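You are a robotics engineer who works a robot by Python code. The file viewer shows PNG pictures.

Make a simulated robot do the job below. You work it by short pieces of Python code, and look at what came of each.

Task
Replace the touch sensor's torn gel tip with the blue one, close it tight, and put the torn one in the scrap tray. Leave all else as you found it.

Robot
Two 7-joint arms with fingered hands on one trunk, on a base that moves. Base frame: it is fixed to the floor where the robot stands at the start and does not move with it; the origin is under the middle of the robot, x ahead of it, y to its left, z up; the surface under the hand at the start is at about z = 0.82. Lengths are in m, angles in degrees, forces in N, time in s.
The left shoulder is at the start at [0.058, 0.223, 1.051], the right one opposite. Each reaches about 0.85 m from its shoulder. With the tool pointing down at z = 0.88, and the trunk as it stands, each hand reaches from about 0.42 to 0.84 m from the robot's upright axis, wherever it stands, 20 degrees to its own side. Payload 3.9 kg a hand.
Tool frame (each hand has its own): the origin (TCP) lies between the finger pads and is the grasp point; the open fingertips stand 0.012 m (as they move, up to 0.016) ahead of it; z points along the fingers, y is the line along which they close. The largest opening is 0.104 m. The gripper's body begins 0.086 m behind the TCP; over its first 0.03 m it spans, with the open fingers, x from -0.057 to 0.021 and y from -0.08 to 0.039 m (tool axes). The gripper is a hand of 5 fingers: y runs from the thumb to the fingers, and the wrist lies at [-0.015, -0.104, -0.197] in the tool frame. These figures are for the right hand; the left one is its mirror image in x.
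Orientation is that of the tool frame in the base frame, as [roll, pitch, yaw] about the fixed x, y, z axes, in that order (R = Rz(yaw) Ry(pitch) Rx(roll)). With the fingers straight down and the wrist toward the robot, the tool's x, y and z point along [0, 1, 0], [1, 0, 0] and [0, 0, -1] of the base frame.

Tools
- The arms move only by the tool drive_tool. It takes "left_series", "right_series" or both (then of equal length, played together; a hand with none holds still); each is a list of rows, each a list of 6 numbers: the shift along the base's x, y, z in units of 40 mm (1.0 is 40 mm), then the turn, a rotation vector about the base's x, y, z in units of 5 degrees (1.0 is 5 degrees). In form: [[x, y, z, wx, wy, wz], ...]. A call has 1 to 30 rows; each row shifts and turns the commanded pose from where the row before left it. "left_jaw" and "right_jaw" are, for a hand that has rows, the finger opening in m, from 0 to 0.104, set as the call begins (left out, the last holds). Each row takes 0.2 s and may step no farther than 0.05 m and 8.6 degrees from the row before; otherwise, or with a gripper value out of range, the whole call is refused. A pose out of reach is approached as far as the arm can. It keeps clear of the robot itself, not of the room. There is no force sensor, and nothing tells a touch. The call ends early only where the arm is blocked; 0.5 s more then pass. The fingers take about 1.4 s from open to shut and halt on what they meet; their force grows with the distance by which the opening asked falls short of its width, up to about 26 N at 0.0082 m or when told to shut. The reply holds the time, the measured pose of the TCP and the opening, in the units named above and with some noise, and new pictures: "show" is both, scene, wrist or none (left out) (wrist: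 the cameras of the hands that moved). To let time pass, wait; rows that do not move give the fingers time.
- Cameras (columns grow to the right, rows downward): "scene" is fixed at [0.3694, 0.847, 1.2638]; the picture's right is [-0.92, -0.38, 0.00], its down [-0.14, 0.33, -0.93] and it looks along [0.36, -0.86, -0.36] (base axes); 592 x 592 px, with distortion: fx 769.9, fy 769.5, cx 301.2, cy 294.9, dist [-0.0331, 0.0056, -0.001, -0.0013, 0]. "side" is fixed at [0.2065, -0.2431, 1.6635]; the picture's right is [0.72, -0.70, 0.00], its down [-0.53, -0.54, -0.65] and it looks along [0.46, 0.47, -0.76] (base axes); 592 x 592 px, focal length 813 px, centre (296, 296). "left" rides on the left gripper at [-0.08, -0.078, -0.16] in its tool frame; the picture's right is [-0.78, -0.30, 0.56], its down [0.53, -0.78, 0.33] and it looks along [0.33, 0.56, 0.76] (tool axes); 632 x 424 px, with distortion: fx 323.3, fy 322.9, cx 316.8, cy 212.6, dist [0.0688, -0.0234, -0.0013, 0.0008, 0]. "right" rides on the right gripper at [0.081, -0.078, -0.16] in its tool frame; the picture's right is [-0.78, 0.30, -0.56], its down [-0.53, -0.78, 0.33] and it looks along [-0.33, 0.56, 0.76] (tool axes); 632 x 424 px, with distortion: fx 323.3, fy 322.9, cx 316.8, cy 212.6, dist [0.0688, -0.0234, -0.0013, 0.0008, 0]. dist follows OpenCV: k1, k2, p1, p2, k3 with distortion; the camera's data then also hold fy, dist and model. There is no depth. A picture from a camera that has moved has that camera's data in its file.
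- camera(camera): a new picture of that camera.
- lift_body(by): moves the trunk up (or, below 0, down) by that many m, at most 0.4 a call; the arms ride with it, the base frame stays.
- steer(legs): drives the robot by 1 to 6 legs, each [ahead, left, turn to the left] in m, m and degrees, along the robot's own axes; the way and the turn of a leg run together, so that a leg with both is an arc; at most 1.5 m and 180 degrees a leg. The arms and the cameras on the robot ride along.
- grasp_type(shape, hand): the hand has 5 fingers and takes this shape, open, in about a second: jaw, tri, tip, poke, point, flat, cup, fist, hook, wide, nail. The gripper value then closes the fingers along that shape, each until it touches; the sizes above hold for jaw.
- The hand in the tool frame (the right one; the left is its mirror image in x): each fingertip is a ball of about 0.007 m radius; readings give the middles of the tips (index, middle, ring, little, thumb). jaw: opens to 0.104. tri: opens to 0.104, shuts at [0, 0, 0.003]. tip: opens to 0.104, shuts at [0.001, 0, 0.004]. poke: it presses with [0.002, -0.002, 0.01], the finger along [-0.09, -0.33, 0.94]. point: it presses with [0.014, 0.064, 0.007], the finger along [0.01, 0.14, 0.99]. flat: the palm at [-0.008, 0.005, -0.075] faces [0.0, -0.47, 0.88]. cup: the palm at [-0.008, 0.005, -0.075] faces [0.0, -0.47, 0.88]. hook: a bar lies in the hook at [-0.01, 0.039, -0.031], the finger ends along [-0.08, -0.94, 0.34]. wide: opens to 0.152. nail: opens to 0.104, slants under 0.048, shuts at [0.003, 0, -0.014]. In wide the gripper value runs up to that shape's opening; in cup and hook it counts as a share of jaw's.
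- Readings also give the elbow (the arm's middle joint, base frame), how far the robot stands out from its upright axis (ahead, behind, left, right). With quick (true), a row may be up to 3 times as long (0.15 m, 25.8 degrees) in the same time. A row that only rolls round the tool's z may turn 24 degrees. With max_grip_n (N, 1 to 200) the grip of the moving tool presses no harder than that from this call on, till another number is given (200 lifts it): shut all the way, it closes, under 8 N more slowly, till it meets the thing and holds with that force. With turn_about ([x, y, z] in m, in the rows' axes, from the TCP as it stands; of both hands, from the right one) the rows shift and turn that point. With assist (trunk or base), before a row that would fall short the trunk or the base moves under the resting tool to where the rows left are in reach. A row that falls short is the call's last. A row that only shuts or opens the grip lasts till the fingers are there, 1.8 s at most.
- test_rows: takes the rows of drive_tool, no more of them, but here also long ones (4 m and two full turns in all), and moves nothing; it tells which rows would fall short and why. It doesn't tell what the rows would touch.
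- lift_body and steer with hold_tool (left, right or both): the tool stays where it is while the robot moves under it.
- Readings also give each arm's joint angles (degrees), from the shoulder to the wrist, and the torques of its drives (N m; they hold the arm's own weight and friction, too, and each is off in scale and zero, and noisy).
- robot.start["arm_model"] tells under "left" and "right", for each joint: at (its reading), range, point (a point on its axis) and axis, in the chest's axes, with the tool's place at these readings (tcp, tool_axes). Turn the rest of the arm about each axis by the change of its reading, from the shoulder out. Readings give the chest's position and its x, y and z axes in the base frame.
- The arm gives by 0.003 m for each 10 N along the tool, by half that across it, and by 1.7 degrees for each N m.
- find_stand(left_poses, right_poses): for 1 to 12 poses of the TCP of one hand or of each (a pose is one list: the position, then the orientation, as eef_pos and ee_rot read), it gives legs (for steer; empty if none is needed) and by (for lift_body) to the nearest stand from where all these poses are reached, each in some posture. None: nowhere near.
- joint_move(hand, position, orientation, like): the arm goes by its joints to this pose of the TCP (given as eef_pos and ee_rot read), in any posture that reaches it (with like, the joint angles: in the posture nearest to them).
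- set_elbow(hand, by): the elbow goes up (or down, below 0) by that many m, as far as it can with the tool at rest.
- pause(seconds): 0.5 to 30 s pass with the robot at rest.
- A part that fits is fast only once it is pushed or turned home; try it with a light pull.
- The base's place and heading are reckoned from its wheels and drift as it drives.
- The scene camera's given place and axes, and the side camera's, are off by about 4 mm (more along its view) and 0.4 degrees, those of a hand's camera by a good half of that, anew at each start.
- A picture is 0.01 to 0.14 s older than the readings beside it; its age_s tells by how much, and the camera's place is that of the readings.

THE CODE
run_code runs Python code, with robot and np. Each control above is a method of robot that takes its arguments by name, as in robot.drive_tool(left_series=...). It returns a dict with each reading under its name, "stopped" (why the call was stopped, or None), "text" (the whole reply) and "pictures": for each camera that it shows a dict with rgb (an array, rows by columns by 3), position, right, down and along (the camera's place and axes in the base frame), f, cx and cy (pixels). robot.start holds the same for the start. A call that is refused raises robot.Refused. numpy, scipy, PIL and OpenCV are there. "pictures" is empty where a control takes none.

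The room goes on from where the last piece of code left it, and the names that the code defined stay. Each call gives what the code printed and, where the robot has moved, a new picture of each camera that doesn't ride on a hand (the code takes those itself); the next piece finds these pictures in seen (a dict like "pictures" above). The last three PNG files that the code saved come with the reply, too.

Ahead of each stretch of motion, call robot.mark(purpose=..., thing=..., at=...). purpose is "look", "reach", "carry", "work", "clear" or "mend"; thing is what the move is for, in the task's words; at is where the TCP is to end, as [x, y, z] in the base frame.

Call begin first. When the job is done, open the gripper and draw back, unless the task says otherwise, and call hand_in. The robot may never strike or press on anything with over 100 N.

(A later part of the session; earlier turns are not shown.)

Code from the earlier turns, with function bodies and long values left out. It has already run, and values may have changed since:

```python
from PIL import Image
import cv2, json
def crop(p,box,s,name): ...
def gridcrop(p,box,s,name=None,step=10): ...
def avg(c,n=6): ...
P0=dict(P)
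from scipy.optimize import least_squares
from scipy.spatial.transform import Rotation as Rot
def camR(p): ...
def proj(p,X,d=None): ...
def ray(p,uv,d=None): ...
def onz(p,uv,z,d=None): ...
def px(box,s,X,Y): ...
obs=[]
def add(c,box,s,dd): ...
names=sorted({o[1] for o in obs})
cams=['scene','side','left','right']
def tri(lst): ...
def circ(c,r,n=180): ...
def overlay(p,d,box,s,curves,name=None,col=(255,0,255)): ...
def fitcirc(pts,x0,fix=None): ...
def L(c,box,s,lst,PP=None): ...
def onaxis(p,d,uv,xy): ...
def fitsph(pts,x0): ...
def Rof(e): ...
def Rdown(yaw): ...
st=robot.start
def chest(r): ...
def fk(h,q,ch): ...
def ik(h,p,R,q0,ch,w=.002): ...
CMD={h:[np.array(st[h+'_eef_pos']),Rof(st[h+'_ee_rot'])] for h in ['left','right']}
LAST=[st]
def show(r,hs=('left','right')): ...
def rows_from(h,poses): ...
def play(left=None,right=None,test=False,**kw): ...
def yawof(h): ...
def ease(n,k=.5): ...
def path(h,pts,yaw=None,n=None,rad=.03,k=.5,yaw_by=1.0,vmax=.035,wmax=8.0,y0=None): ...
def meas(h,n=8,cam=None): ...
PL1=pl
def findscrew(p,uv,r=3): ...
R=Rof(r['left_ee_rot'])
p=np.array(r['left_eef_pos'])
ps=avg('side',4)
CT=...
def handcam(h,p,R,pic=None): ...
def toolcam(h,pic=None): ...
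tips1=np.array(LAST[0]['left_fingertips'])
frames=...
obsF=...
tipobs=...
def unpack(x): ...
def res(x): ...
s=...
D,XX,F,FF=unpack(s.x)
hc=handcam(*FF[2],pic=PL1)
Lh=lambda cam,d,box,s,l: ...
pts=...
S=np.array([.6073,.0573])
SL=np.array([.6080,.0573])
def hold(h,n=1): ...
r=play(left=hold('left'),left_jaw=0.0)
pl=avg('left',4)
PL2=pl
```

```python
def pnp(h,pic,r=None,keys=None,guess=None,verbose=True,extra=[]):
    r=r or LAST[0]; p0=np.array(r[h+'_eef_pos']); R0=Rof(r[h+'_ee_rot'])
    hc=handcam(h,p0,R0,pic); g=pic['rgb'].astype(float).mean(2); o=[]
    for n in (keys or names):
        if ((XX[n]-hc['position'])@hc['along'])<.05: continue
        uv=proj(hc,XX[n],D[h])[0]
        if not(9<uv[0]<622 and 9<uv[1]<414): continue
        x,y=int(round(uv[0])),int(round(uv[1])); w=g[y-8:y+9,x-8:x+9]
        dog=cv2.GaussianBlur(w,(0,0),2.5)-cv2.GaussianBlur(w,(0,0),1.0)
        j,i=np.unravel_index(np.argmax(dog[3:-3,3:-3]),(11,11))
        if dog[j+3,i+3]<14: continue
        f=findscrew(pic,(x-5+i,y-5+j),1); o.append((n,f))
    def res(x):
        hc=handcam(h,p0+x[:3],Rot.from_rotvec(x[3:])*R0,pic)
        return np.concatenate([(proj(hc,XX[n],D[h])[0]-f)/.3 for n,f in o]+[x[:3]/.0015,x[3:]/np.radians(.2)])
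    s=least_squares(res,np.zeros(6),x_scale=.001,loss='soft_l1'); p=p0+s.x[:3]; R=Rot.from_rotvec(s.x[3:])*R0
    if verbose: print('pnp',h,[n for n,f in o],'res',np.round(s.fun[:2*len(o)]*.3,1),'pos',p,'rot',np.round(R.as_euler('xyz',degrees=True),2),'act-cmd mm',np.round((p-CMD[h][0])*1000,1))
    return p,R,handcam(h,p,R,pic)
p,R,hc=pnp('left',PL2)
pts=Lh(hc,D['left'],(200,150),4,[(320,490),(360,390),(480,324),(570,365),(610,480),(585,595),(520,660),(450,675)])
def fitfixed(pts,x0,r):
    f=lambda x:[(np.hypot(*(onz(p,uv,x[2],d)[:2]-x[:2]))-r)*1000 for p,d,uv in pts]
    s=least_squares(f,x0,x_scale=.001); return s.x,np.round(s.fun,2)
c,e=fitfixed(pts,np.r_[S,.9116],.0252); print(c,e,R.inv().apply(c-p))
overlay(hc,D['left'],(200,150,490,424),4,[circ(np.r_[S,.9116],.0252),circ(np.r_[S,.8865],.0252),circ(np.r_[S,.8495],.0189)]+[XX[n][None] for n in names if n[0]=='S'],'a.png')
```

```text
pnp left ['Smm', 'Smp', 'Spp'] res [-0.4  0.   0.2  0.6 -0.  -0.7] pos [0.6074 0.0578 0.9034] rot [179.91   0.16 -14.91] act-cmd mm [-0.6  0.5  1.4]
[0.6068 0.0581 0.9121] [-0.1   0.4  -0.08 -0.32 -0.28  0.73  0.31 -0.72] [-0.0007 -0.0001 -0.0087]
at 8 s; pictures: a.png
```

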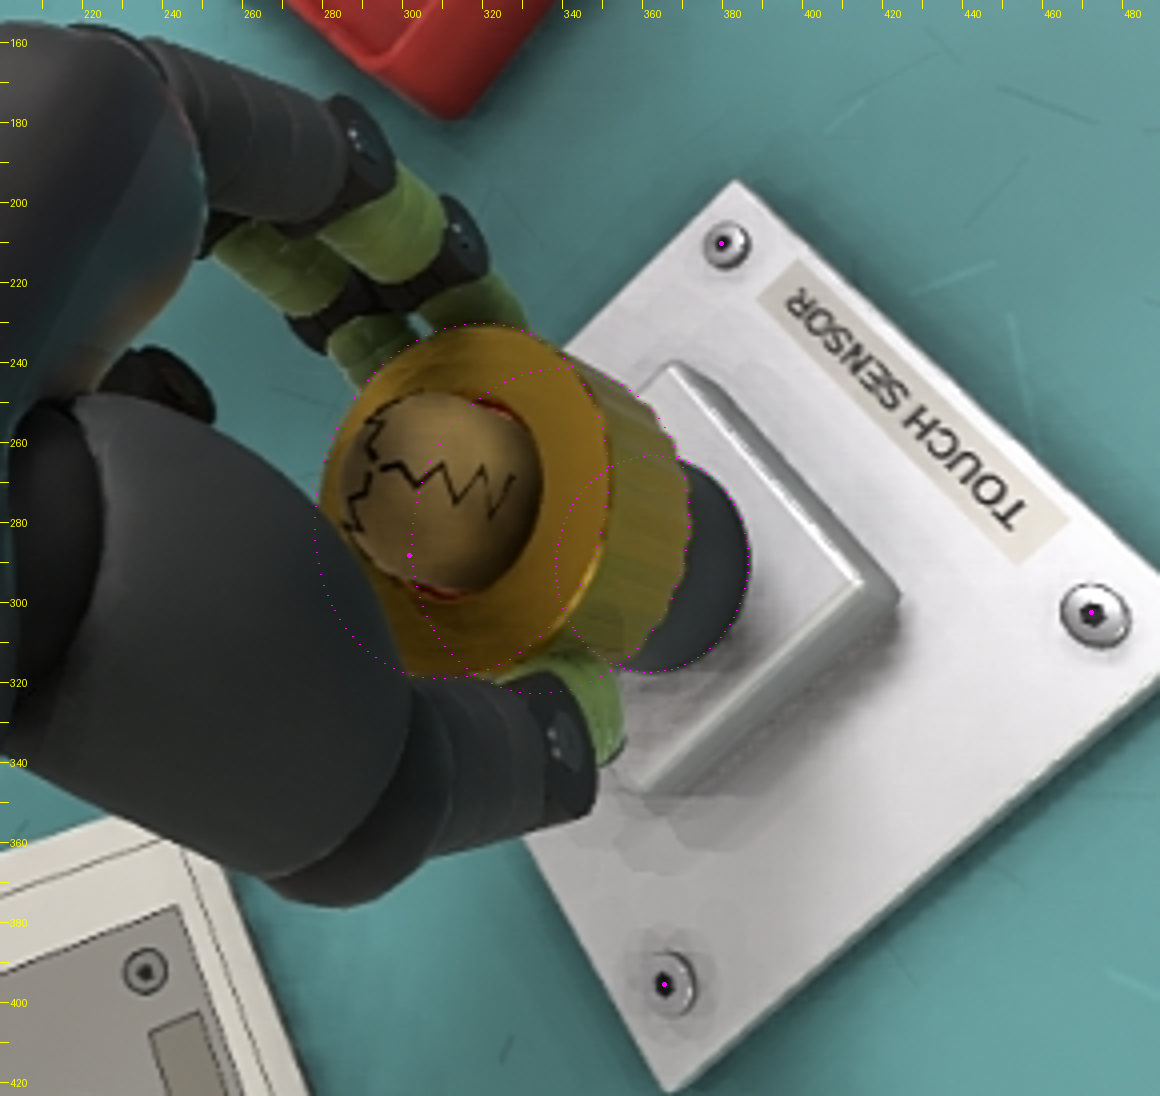

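```python
REFscene=P0['scene']
def turn(h,y0,y1,dz,xy=None,n=None,k=.3):
    p=CMD[h][0].copy(); q=p.copy(); q[2]+=dz
    if xy is not None: q[:2]=xy
    n=n or int(np.ceil(abs(y1-y0)*(1+.5*k)/8.4))
    return [(p+(q-p)*u,Rdown(y0+(y1-y0)*u)) for u in ease(n,k)]
ps=turn('left',-15,165,.0015); play(left=ps,test=True)
robot.mark(purpose='work',thing='gold nut of the touch sensor',at=list(ps[-1][0]))
r=play(left=ps); show(r,['left'])
pl=avg('left',4); p,R,hc=pnp('left',pl)
overlay(hc,D['left'],(200,150,490,424),4,[circ(np.r_[S,.9116],.0252),circ(np.r_[S,.8865],.0252),circ(np.r_[S,.8495],.0189)]+[XX[n][None] for n in names if n[0]=='S'],'a.png')
overlay(avg('scene',4),D['scene'],(320,280,440,400),8,[circ(np.r_[S,.9116],.0252),circ(np.r_[S,.8865],.0252)],'b.png')
```

```text
every row is in reach
left fingertips at the last pose, as now bent (base frame): [[0.622, 0.082, 0.902], [0.604, 0.086, 0.902], [0.58, 0.056, 0.964], [0.569, 0.058, 0.97], [0.599, 0.028, 0.903]]
t 13.7 stopped None
left pos [0.6062, 0.0566, 0.9045] rot [179.8, 0.2, 165.4] open 0.0383 | cmd [0.608  0.0573 0.9035] [180.   0. 165.]
   q [106.6, 0.2, -92.9, 57.7, 68.0, -115.2, 125.8] tau [20.83, -0.29, 3.49, -0.42, -0.39, 0.23, 0.05]
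   tips [[-0.0087, 0.0275, 0.0045], [0.0093, 0.0279, 0.0041], [0.0248, -0.004, -0.0661], [0.0373, -0.0056, -0.0704], [-0.0002, -0.0298, 0.0036]]
pnp left ['Gmm', 'Gmp', 'Gpm', 'Gpp', 'Smm', 'Smp', 'Spm', 'Spp'] res [-2.1  5.5  0.1 -2.9  1.   0.6 -2.  -0.3 -0.5 -0.4 -0.1  7.   0.4 -0.5  0.4  0.3] pos [0.6082 0.0564 0.9041] rot [179.27  -0.12 165.57] act-cmd mm [ 0.2 -0.9  0.6]
at 14 s; pictures: scene, side, a.png, b.png
```

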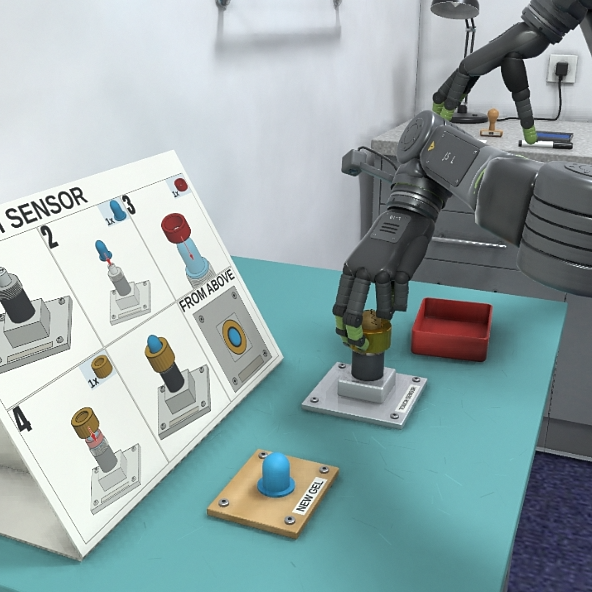

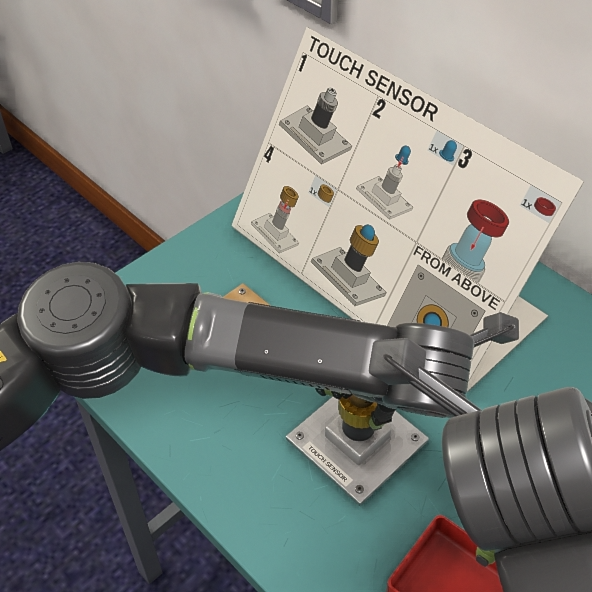

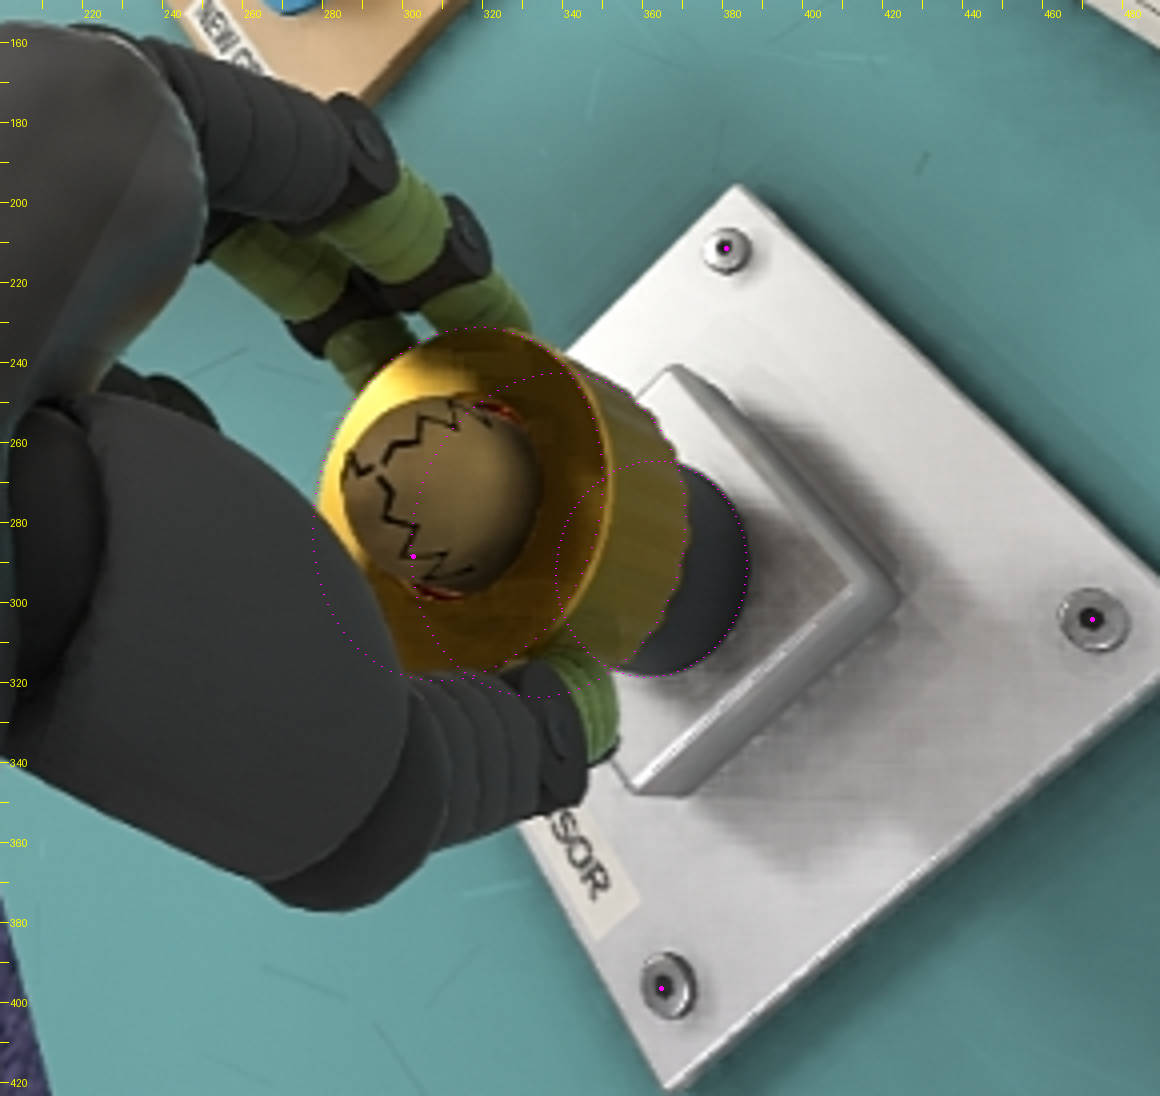

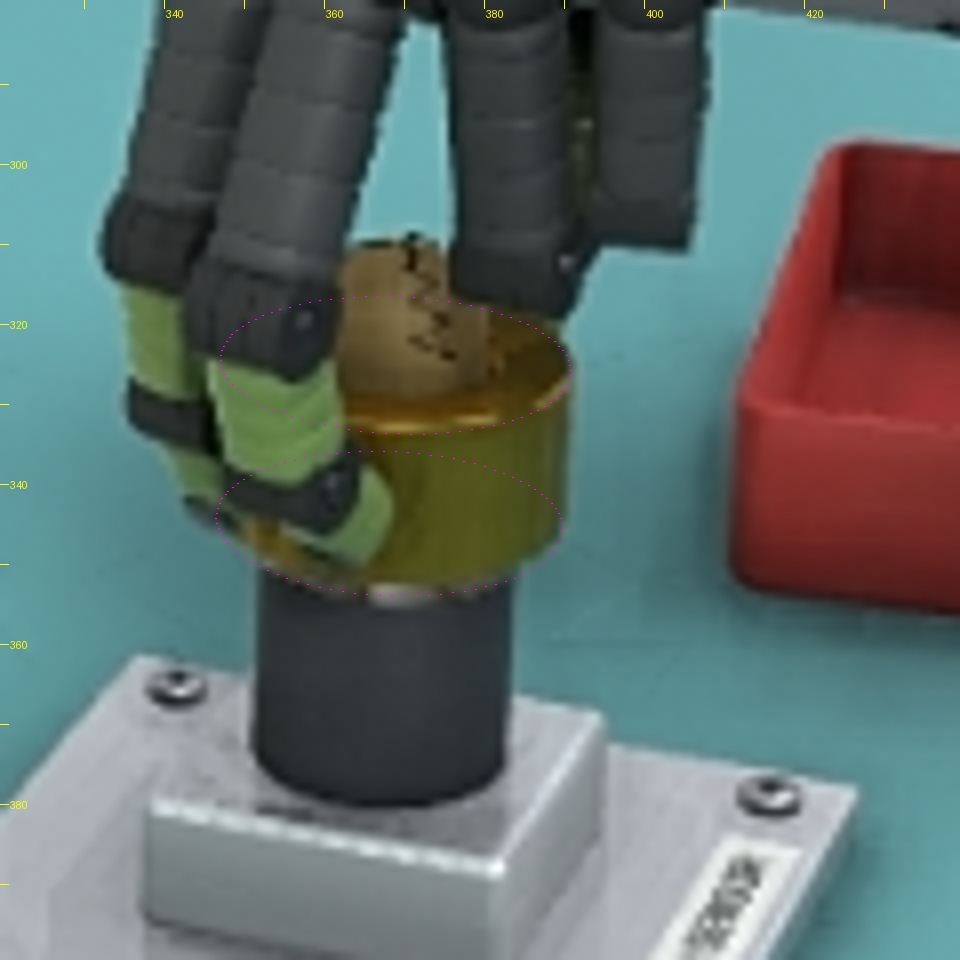

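```python
def nutedge(p,cols=range(368,380),y0=338,y1=362):
    a=p['rgb'].astype(float); out=[]
    for x in cols:
        v=(a[y0:y1,x,0]+a[y0:y1,x,1])/2-a[y0:y1,x,2]; top=np.median(v[:4]); bot=np.median(v[-3:]); w=np.clip((v-bot)/(top-bot),0,1)
        i=np.argmax(w<.5); 
        out.append(y0+i-1+(w[i-1]-.5)/(w[i-1]-w[i]))
    return np.array(out)
mmpp=1/(proj(P0['scene'],[[S[0],S[1]+.025,.8865]],D['scene'])[0,1]-proj(P0['scene'],[[S[0],S[1]+.025,.8875]],D['scene'])[0,1])
e0=nutedge(P0['scene']); ps=avg('scene',6); e1=nutedge(ps)
print(mmpp,np.round(e0,2),np.round((e0-e1)*mmpp,2),np.median((e0-e1)*mmpp))
A=gridcrop(P0['scene'],(340,305,400,365),9);B=gridcrop(ps,(340,305,400,365),9)
Image.fromarray(np.hstack([np.array(A),np.array(B)])).save('a.png')
```

```text
1.2557946724537639 [353.48 353.47 353.43 353.42 353.42 353.52 353.52 353.53 353.29 353.   352.86 352.72] [0.41 0.44 0.44 0.33 0.34 0.43 0.44 0.63 0.56 0.48 0.54 0.81] 0.4398300090781456
at 14 s; pictures: a.png
```

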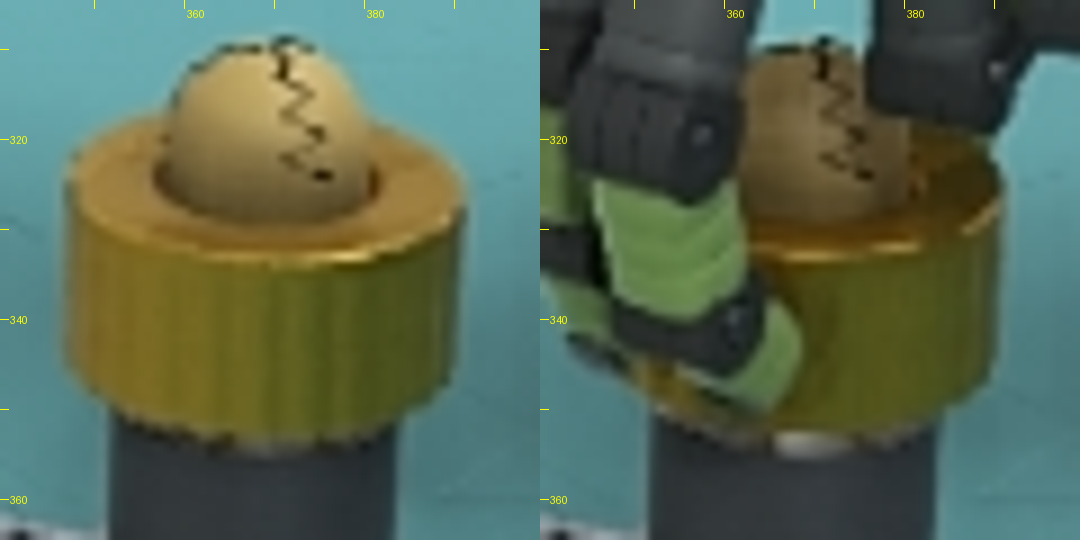

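```python
def topedge(p,cols=range(370,381),y0=322,y1=338):
    g=p['rgb'].astype(float)@[.299,.587,.114]; v=g[y0:y1,list(cols)].mean(1); return np.round(v).astype(int)
print(topedge(P0['scene'])); print(topedge(ps))
def nutshow(name='b.png'):
    p=avg('scene',4); A=gridcrop(P0['scene'],(340,295,400,365),9);B=gridcrop(p,(340,295,400,365),9)
    Image.fromarray(np.hstack([np.array(A),np.array(B)])).save(name); return p
def back(h,y0,y1,jaw=.066,n=14):
    return play(**{h:hold(h)+turn(h,y0,y1,0,n=n,k=.6),h+'_jaw':jaw})
robot.mark(purpose='work',thing='gold nut of the touch sensor',at=list(CMD['left'][0]))
r=back('left',165,-15); show(r,['left'])
p,R,hc=pnp('left',avg('left',3),keys=['Smm','Smp','Spp'])
r=play(left=hold('left')+turn('left',-15,165,.002),left_jaw=0.); show(r,['left'])
pl=avg('left',4); p,R,hc=pnp('left',pl,keys=['Spm','Smm','Spp'])
overlay(hc,D['left'],(200,150,490,424),4,[circ(np.r_[S,.9116],.0252),circ(np.r_[S,.8865],.0252),circ(np.r_[S,.8495],.0189)]+[XX[n][None] for n in names if n[0]=='S'],'a.png')
ps=nutshow(); print(topedge(ps),np.median((e0-nutedge(ps))*mmpp))
```

```text
[114 107  88  96  86  80  79  88 100  99  99 149  91  78  80  80]
[75 72 71 77 71 66 62 57 58 61 92 92 67 71 72 72]
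t 18.3 stopped None
left pos [0.6047, 0.0569, 0.9059] rot [179.5, 0.1, -15.1] open 0.0661 | cmd [0.608  0.0573 0.9035] [180.   0. -15.]
   q [100.2, 15.8, -77.7, 47.6, 117.7, -87.9, -71.4] tau [20.44, 0.24, 2.95, 1.19, 0.95, 0.44, 0.09]
   tips [[-0.0078, 0.0402, 0.004], [0.0088, 0.0392, 0.0043], [0.0253, -0.0069, -0.0564], [0.0361, -0.0077, -0.0626], [-0.0009, -0.0413, 0.0026]]
pnp left ['Smm', 'Smp', 'Spp'] res [-0.5  0.1  0.3  0.4 -0.  -0.5] pos [0.6059 0.0572 0.9054] rot [179.43   0.05 -15.29] act-cmd mm [-2.1 -0.1  1.9]
t 25.0 stopped None
left pos [0.6069, 0.057, 0.9074] rot [179.7, 0.1, 165.4] open 0.0376 | cmd [0.608  0.0573 0.9055] [180.   0. 165.]
   q [113.0, -0.6, -103.7, 57.8, 79.7, -109.9, 127.5] tau [20.26, -0.36, 3.47, -1.23, 0.26, -0.21, -0.04]
   tips [[-0.0084, 0.0277, 0.0047], [0.0087, 0.0286, 0.0047], [0.0249, -0.0053, -0.0658], [0.0364, -0.0061, -0.0713], [0.0003, -0.0309, 0.003]]
pnp left ['Spm', 'Smm', 'Spp'] res [ 0.1 -0.5 -0.1  0.   0.1  0.6] pos [0.6079 0.0579 0.9059] rot [179.78   0.07 165.55] act-cmd mm [-0.1  0.6  0.4]
[ 77  75  73  78  72  67  62  59  66  68 112  73  74  74  74  73] 1.339832967652042
at 25 s; pictures: scene, side, a.png, b.png
```

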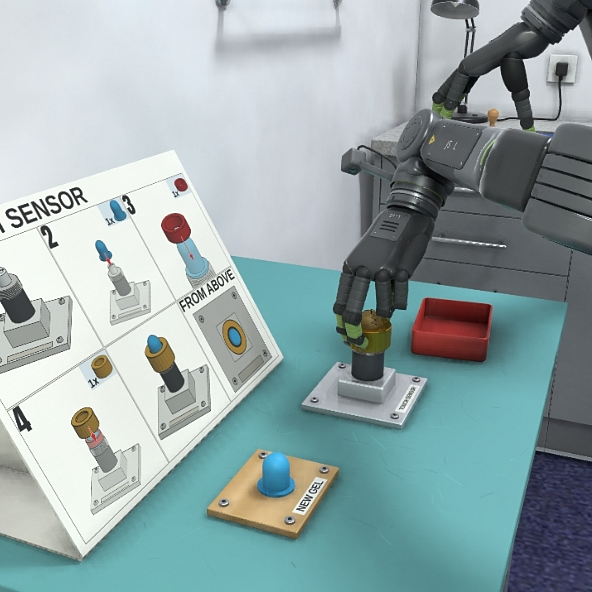

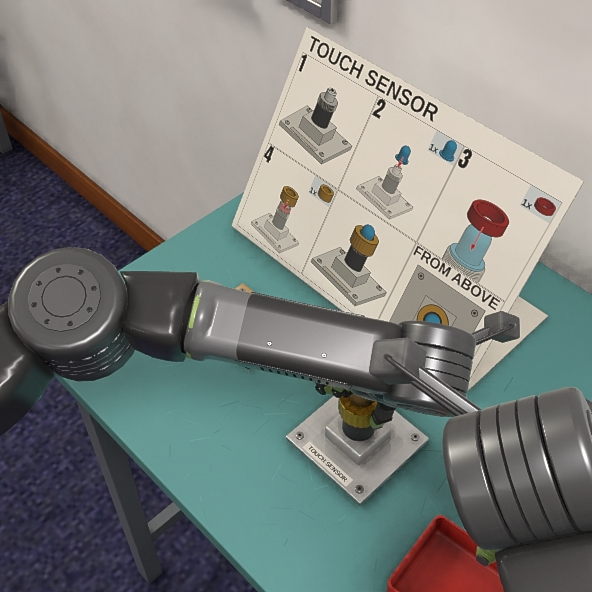

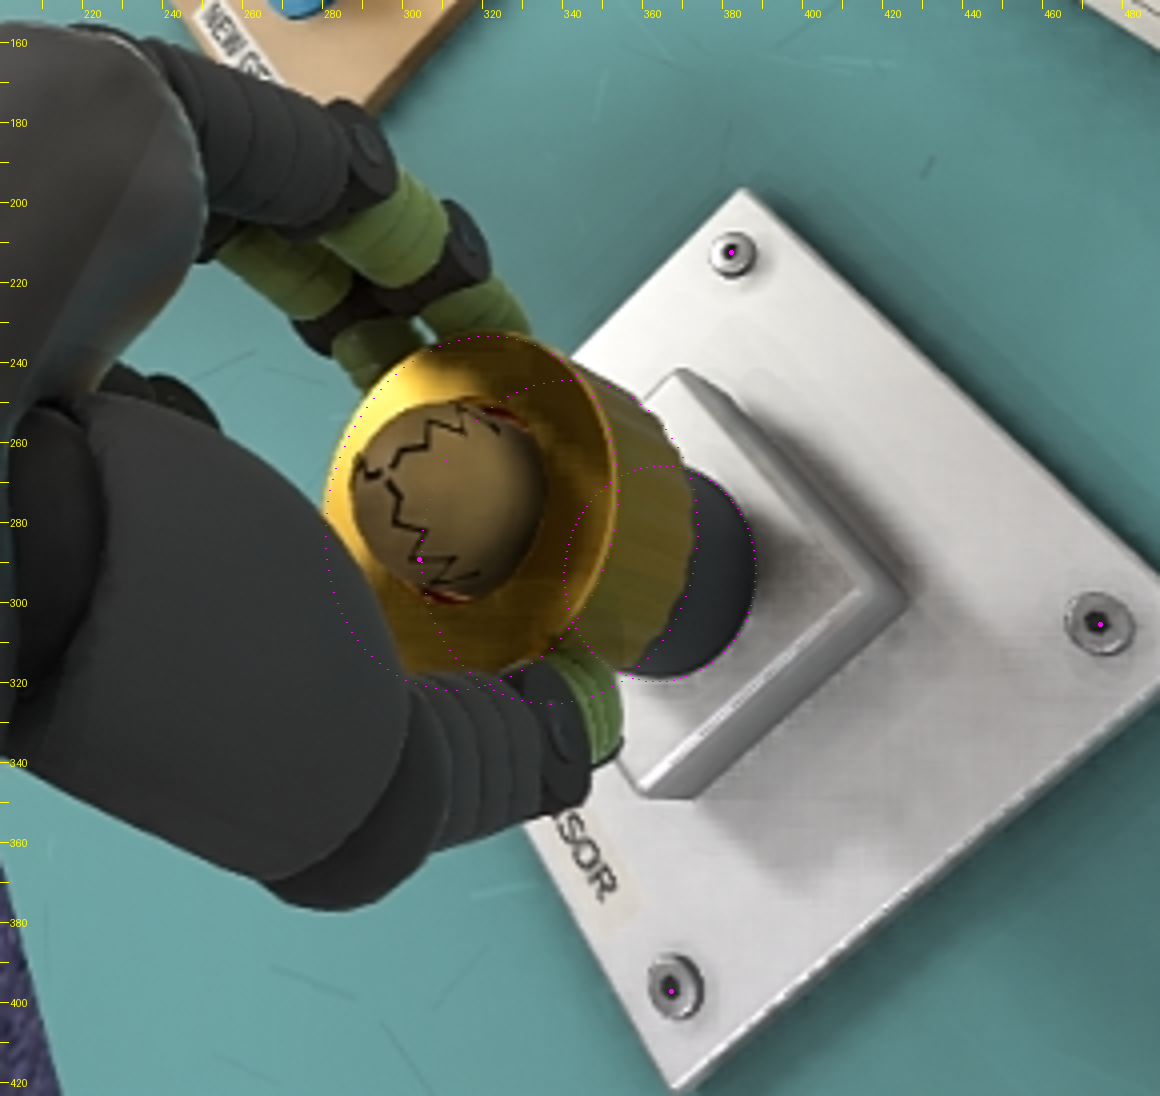

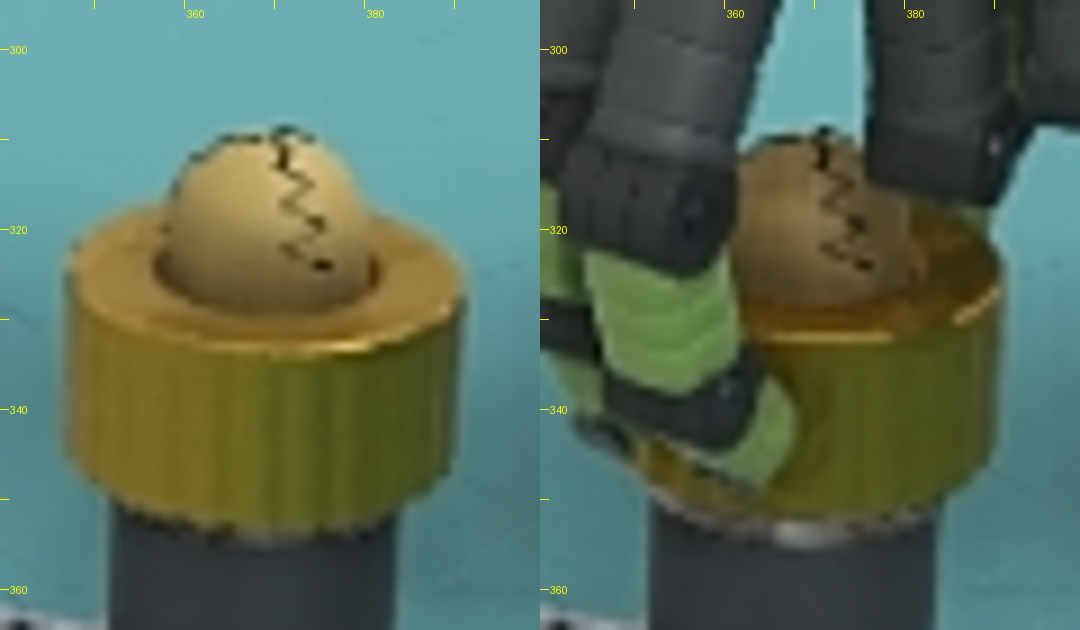

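```python
def lumedge(p,cols=range(371,379),y0=318,y1=338):
    g=p['rgb'].astype(float)@[.299,.587,.114]; v=g[y0:y1,list(cols)].mean(1); i=np.argmax(v[1:-1]-(v[:-2]+v[2:])/2)+1
    w=np.clip(v[i-1:i+2]-min(v[max(i-2,0)],v[min(i+2,len(v)-1)]),0,None); return y0+i+(w[2]-w[0])/w.sum()
def unscrew(z0,dz,y0=-15,y1=165):
    h='left'; p=CMD[h][0].copy(); p[2]=z0; yy=yawof(h)
    ps=hold(h)+[(p,CMD[h][1])]+[(p,Rdown(yy+(y0-yy)*u)) for u in ease(14,.6)]
    r=play(left=ps,left_jaw=.066); print(r['left_joint angles'],r['left_joint torques'])
    a=pnp('left',avg('left',3),keys=['Smm','Smp','Spp'])
    r=play(left=hold('left')+turn('left',y0,y1,dz),left_jaw=0.); print(r['time'],r['left_joint angles'],r['left_joint torques'],r['left_opening'])
    pl=avg('left',3); p,R,hc=pnp('left',pl,keys=['Spm','Smm','Spp'])
    overlay(hc,D['left'],(200,150,490,424),4,[circ(np.r_[S,.9116],.0252),circ(np.r_[S,.8865],.0252),circ(np.r_[S,.8495],.0189)]+[XX[n][None] for n in names if n[0]=='S'],'a.png')
    ps=nutshow(); print('rise mm',np.median((e0-nutedge(ps))*mmpp),(lumedge(P0['scene'],y0=326)-lumedge(ps,y0=324))*mmpp)
robot.mark(purpose='work',thing='gold nut of the touch sensor',at=[SL[0],SL[1],.906])
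unscrew(.903,.0035)
```

```text
[101.0, 16.1, -79.7, 48.1, 119.4, -86.9, -71.6] [20.38, 0.36, 2.89, 0.6, 0.98, 0.36, 0.06]
pnp left ['Smm', 'Smp', 'Spp'] res [ 0.1  0.1  0.  -0.  -0.1  0. ] pos [0.606  0.0566 0.9061] rot [179.67  -0.15 -14.89] act-cmd mm [-2.  -0.7  3.1]
36.1 [114.1, -0.8, -105.7, 58.0, 81.7, -108.8, 127.6] [20.93, -0.17, 4.11, -1.88, -0.14, -0.05, 0.12] 0.0368
pnp left ['Spm', 'Smm', 'Spp'] res [-0.  -0.2 -0.1  0.1  0.3  0.1] pos [0.6082 0.0581 0.9063] rot [179.7    0.19 165.29] act-cmd mm [ 0.2  0.8 -0.2]
rise mm 1.8816361244194542 9.612688501359536
at 36 s; pictures: scene, side, a.png, b.png
```

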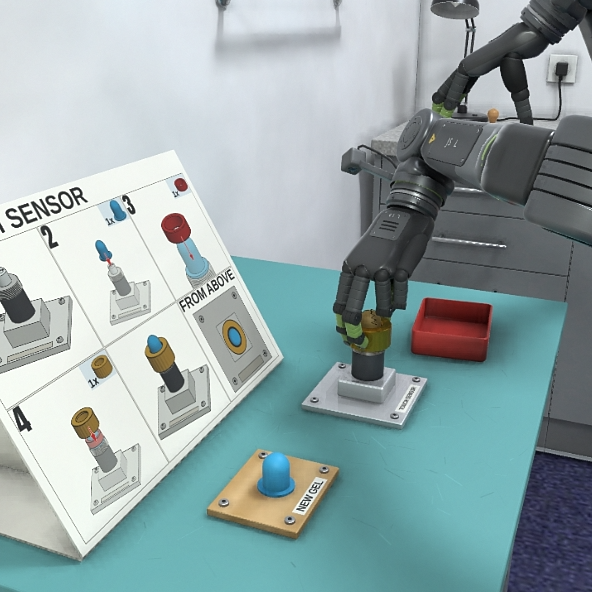

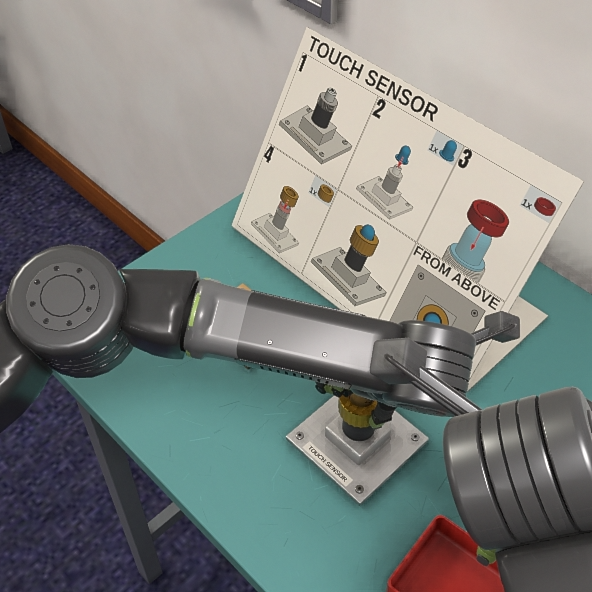

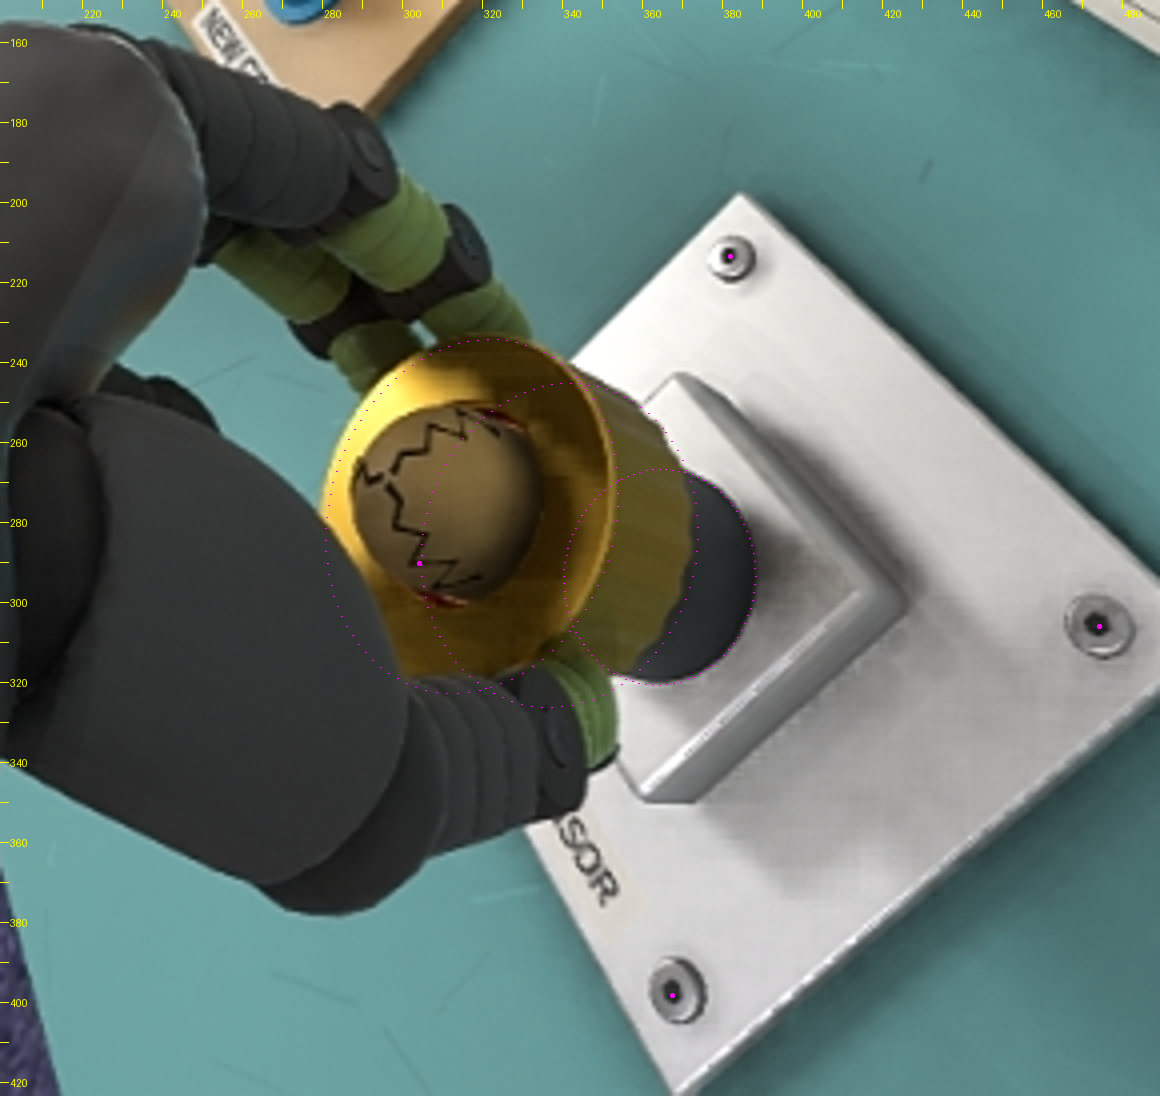

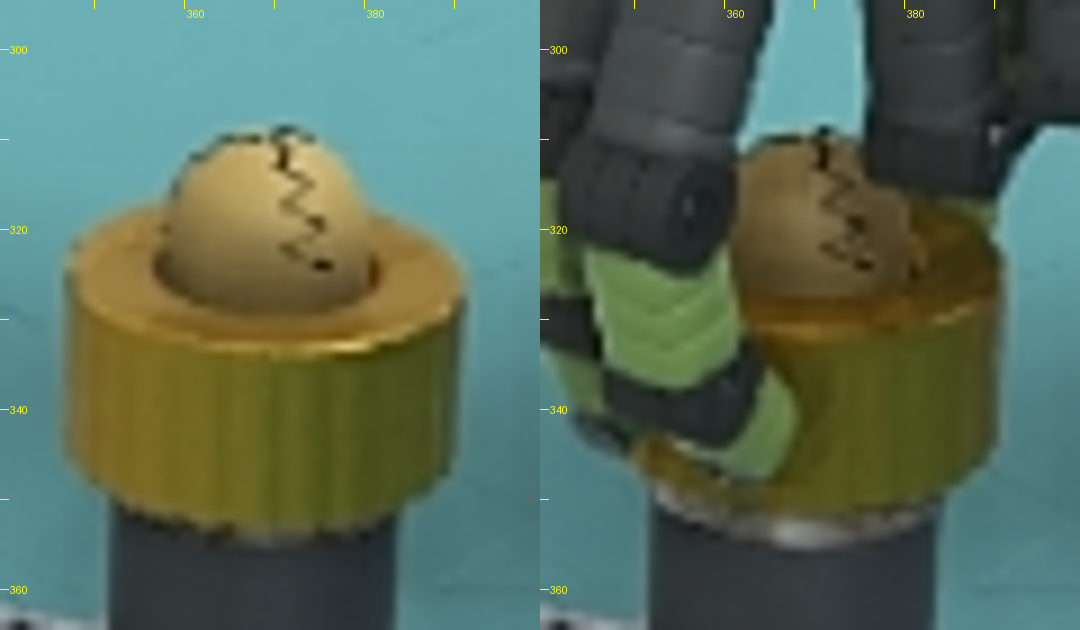

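```python
robot.mark(purpose='work',thing='gold nut of the touch sensor',at=list(CMD['left'][0]+[0,0,.004]))
r=play(left=path('left',[CMD['left'][0]+[0,0,.004]],n=2)); show(r,['left'])
pl=avg('left',3); p,R,hc=pnp('left',pl,keys=['Spm','Smm','Spp'])
ps=nutshow(); print('rise mm',np.median((e0-nutedge(ps))*mmpp))
```

```text
t 36.6 stopped None
left pos [0.6063, 0.0572, 0.9069] rot [179.6, 0.1, 165.3] open 0.0368 | cmd [0.608  0.0573 0.9105] [180.   0. 165.]
   q [114.2, -0.9, -105.6, 57.9, 81.7, -108.9, 127.5] tau [24.12, 0.27, 4.92, -1.72, -0.43, -0.27, 0.04]
   tips [[-0.0084, 0.0272, 0.0041], [0.0091, 0.0279, 0.0038], [0.0249, -0.0049, -0.0657], [0.0373, -0.0058, -0.0699], [0.0, -0.0299, 0.0036]]
pnp left ['Spm', 'Smm', 'Spp'] res [ 0.5 -0.2 -0.2 -0.1 -0.1  0.6] pos [0.6085 0.0578 0.9067] rot [179.63   0.06 165.39] act-cmd mm [ 0.5  0.5 -3.8]
rise mm 1.8639856162793338
at 37 s; pictures: scene, side, b.png
```

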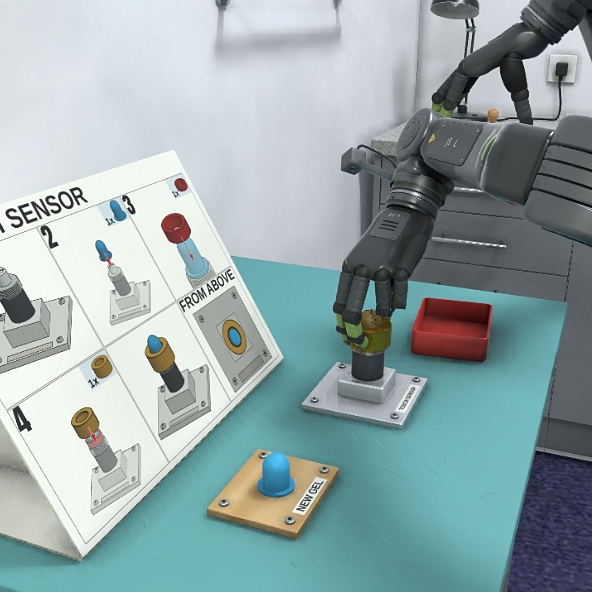

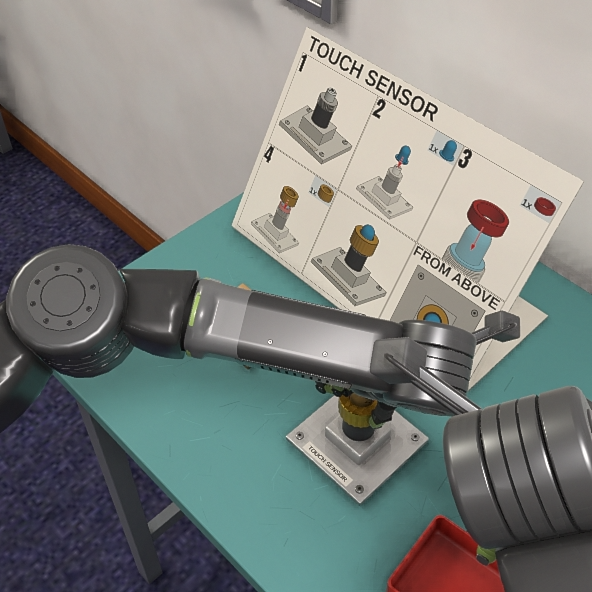

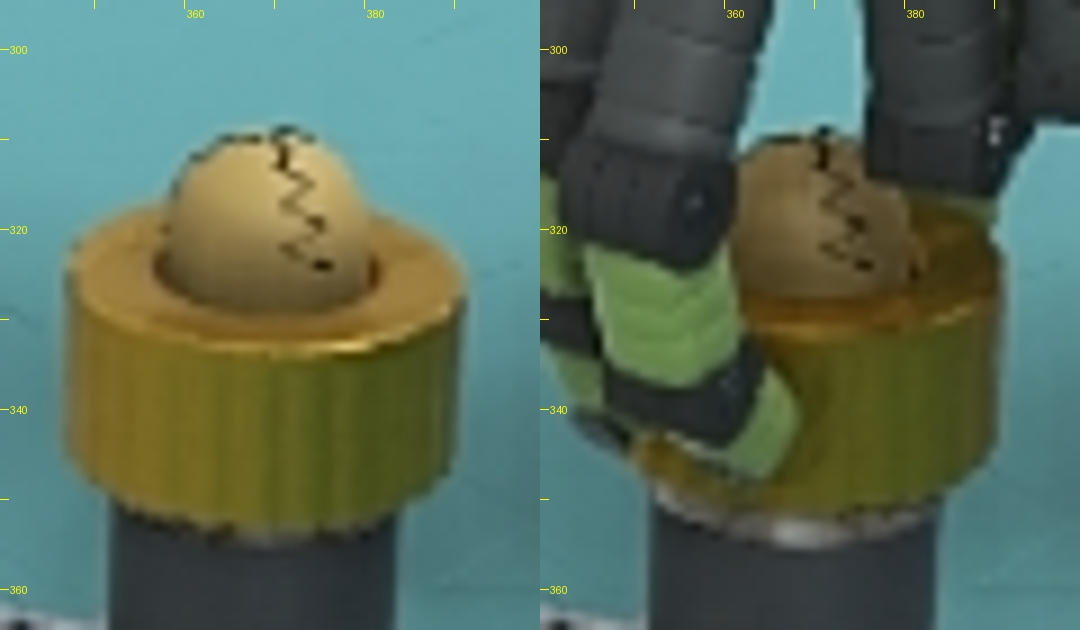

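```python
robot.mark(purpose='work',thing='gold nut of the touch sensor',at=[SL[0],SL[1],.910])
unscrew(.9035,.0065)
```

```text
[101.5, 16.0, -81.2, 47.6, 120.7, -86.6, -72.0] [19.89, 0.87, 2.89, 1.0, 0.98, 0.49, 0.06]
pnp left ['Smm', 'Smp', 'Spp'] res [ 0.1 -0.3 -0.4  0.2  0.2  0. ] pos [0.6064 0.0571 0.9061] rot [179.76   0.15 -15.03] act-cmd mm [-1.6 -0.2  2.6]
48.0 [114.5, -1.1, -107.7, 57.7, 83.7, -107.3, 127.4] [25.01, 0.59, 4.92, -2.88, -0.75, -0.57, 0.15] 0.0365
pnp left ['Spm', 'Smm', 'Spp'] res [ 0.  -0.3 -0.2  0.   0.3  0.3] pos [0.6082 0.0575 0.9078] rot [-179.94   -0.14  165.04] act-cmd mm [ 0.2  0.2 -2.2]
rise mm 2.7838773033054 2.6257498950222407
at 48 s; pictures: scene, side, a.png, b.png
```

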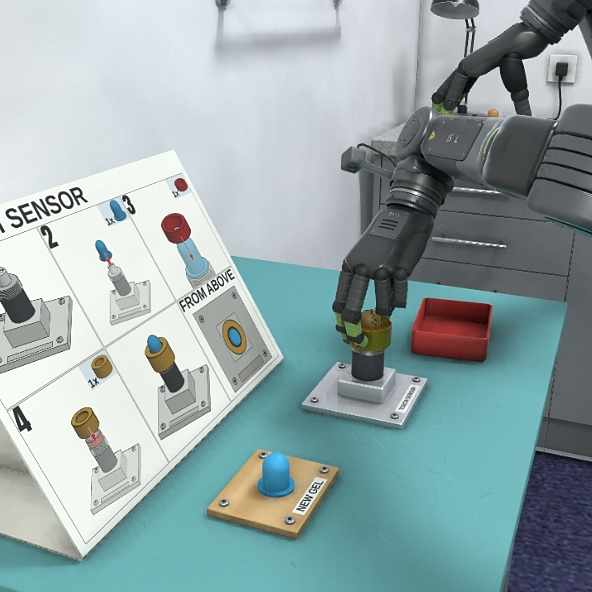

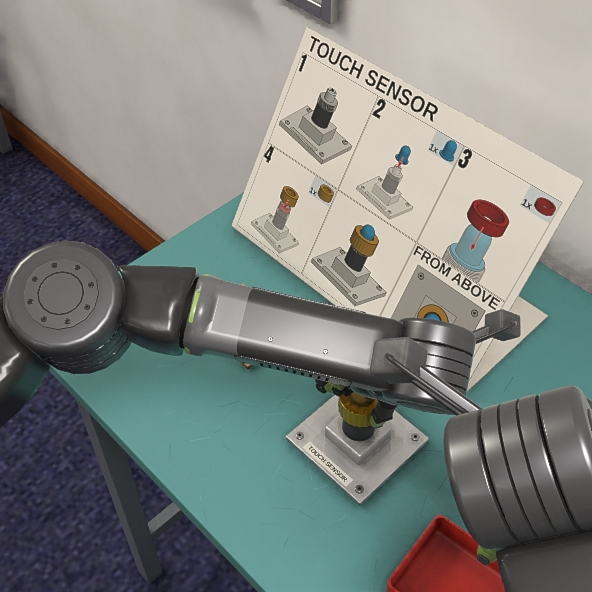

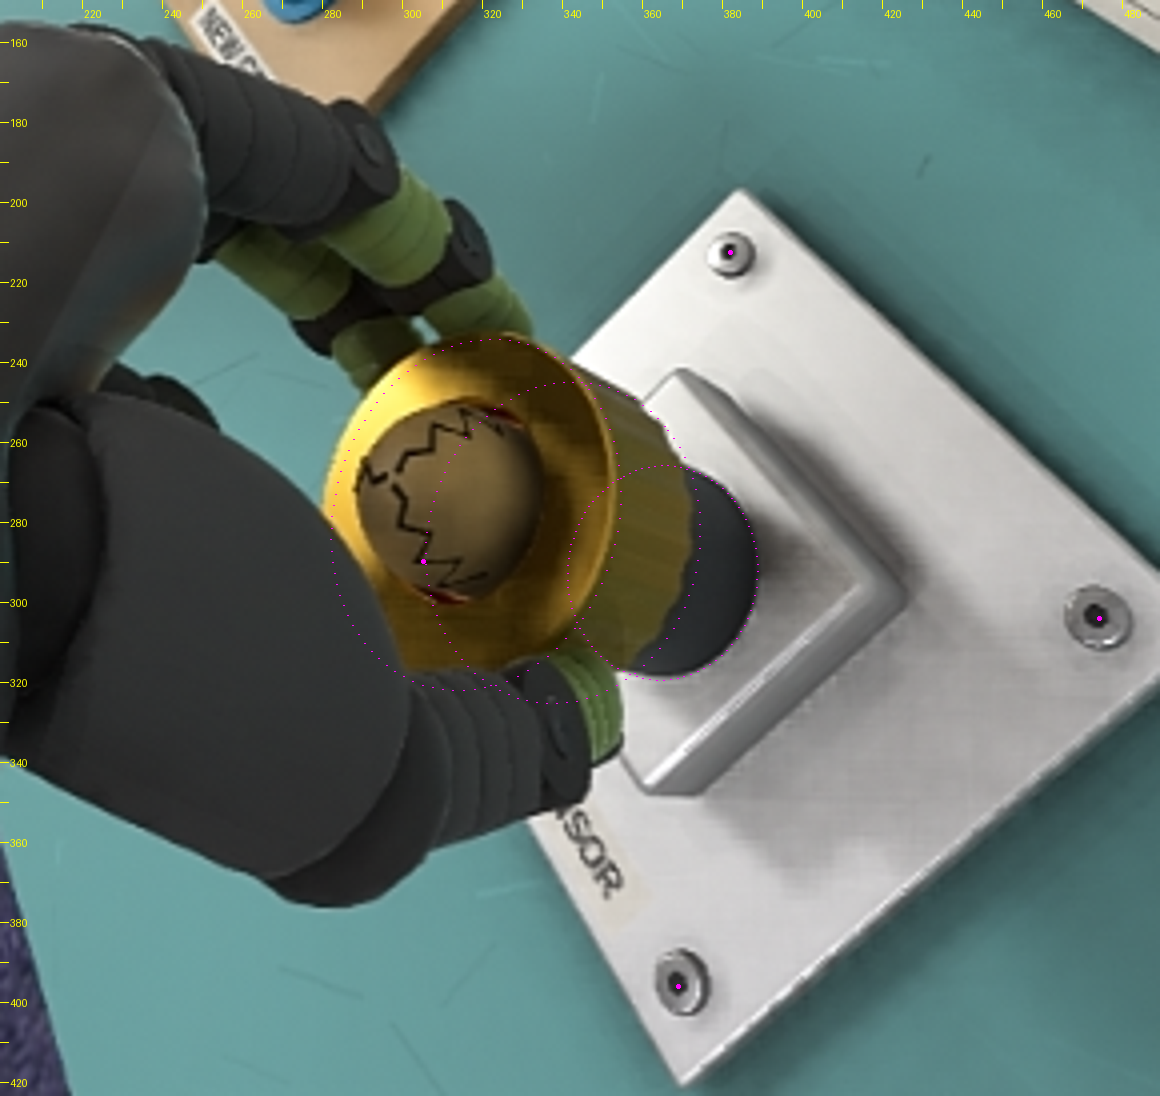

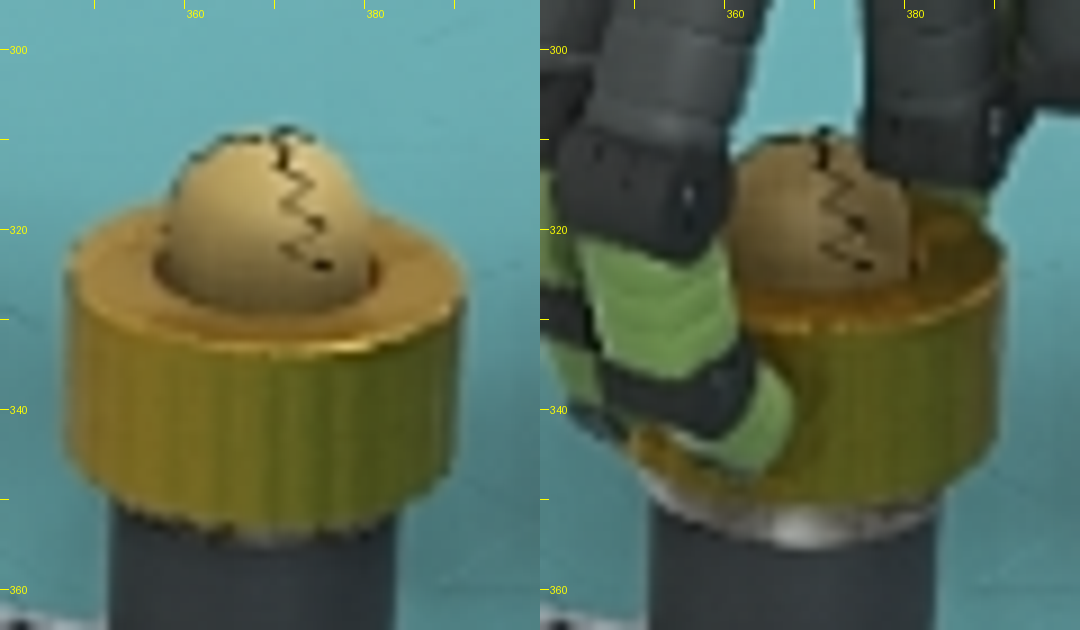

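```python
robot.mark(purpose='work',thing='gold nut of the touch sensor',at=[SL[0],SL[1],.9105])
unscrew(.904,.0065)
```

```text
[100.8, 15.5, -81.4, 46.5, 120.7, -86.6, -73.1] [20.05, 0.42, 2.91, 0.4, 1.01, 0.34, 0.03]
pnp left ['Smm', 'Smp', 'Spp'] res [ 0.2 -0.1 -0.1  0.   0.   0. ] pos [0.6064 0.0564 0.9075] rot [179.65   0.02 -15.29] act-cmd mm [-1.6 -0.9  3.5]
59.2 [115.8, -1.5, -109.7, 57.9, 85.8, -106.3, 127.9] [25.07, 0.34, 5.18, -3.3, -0.79, -0.3, 0.19] 0.0366
pnp left ['Spm', 'Smm', 'Spp'] res [-0.1 -0.2 -0.   0.1  0.4  0.1] pos [0.6078 0.0577 0.9087] rot [179.91   0.02 165.3 ] act-cmd mm [-0.2  0.4 -1.8]
rise mm 3.5755168296700077 3.307117311783042
at 59 s; pictures: scene, side, a.png, b.png
```

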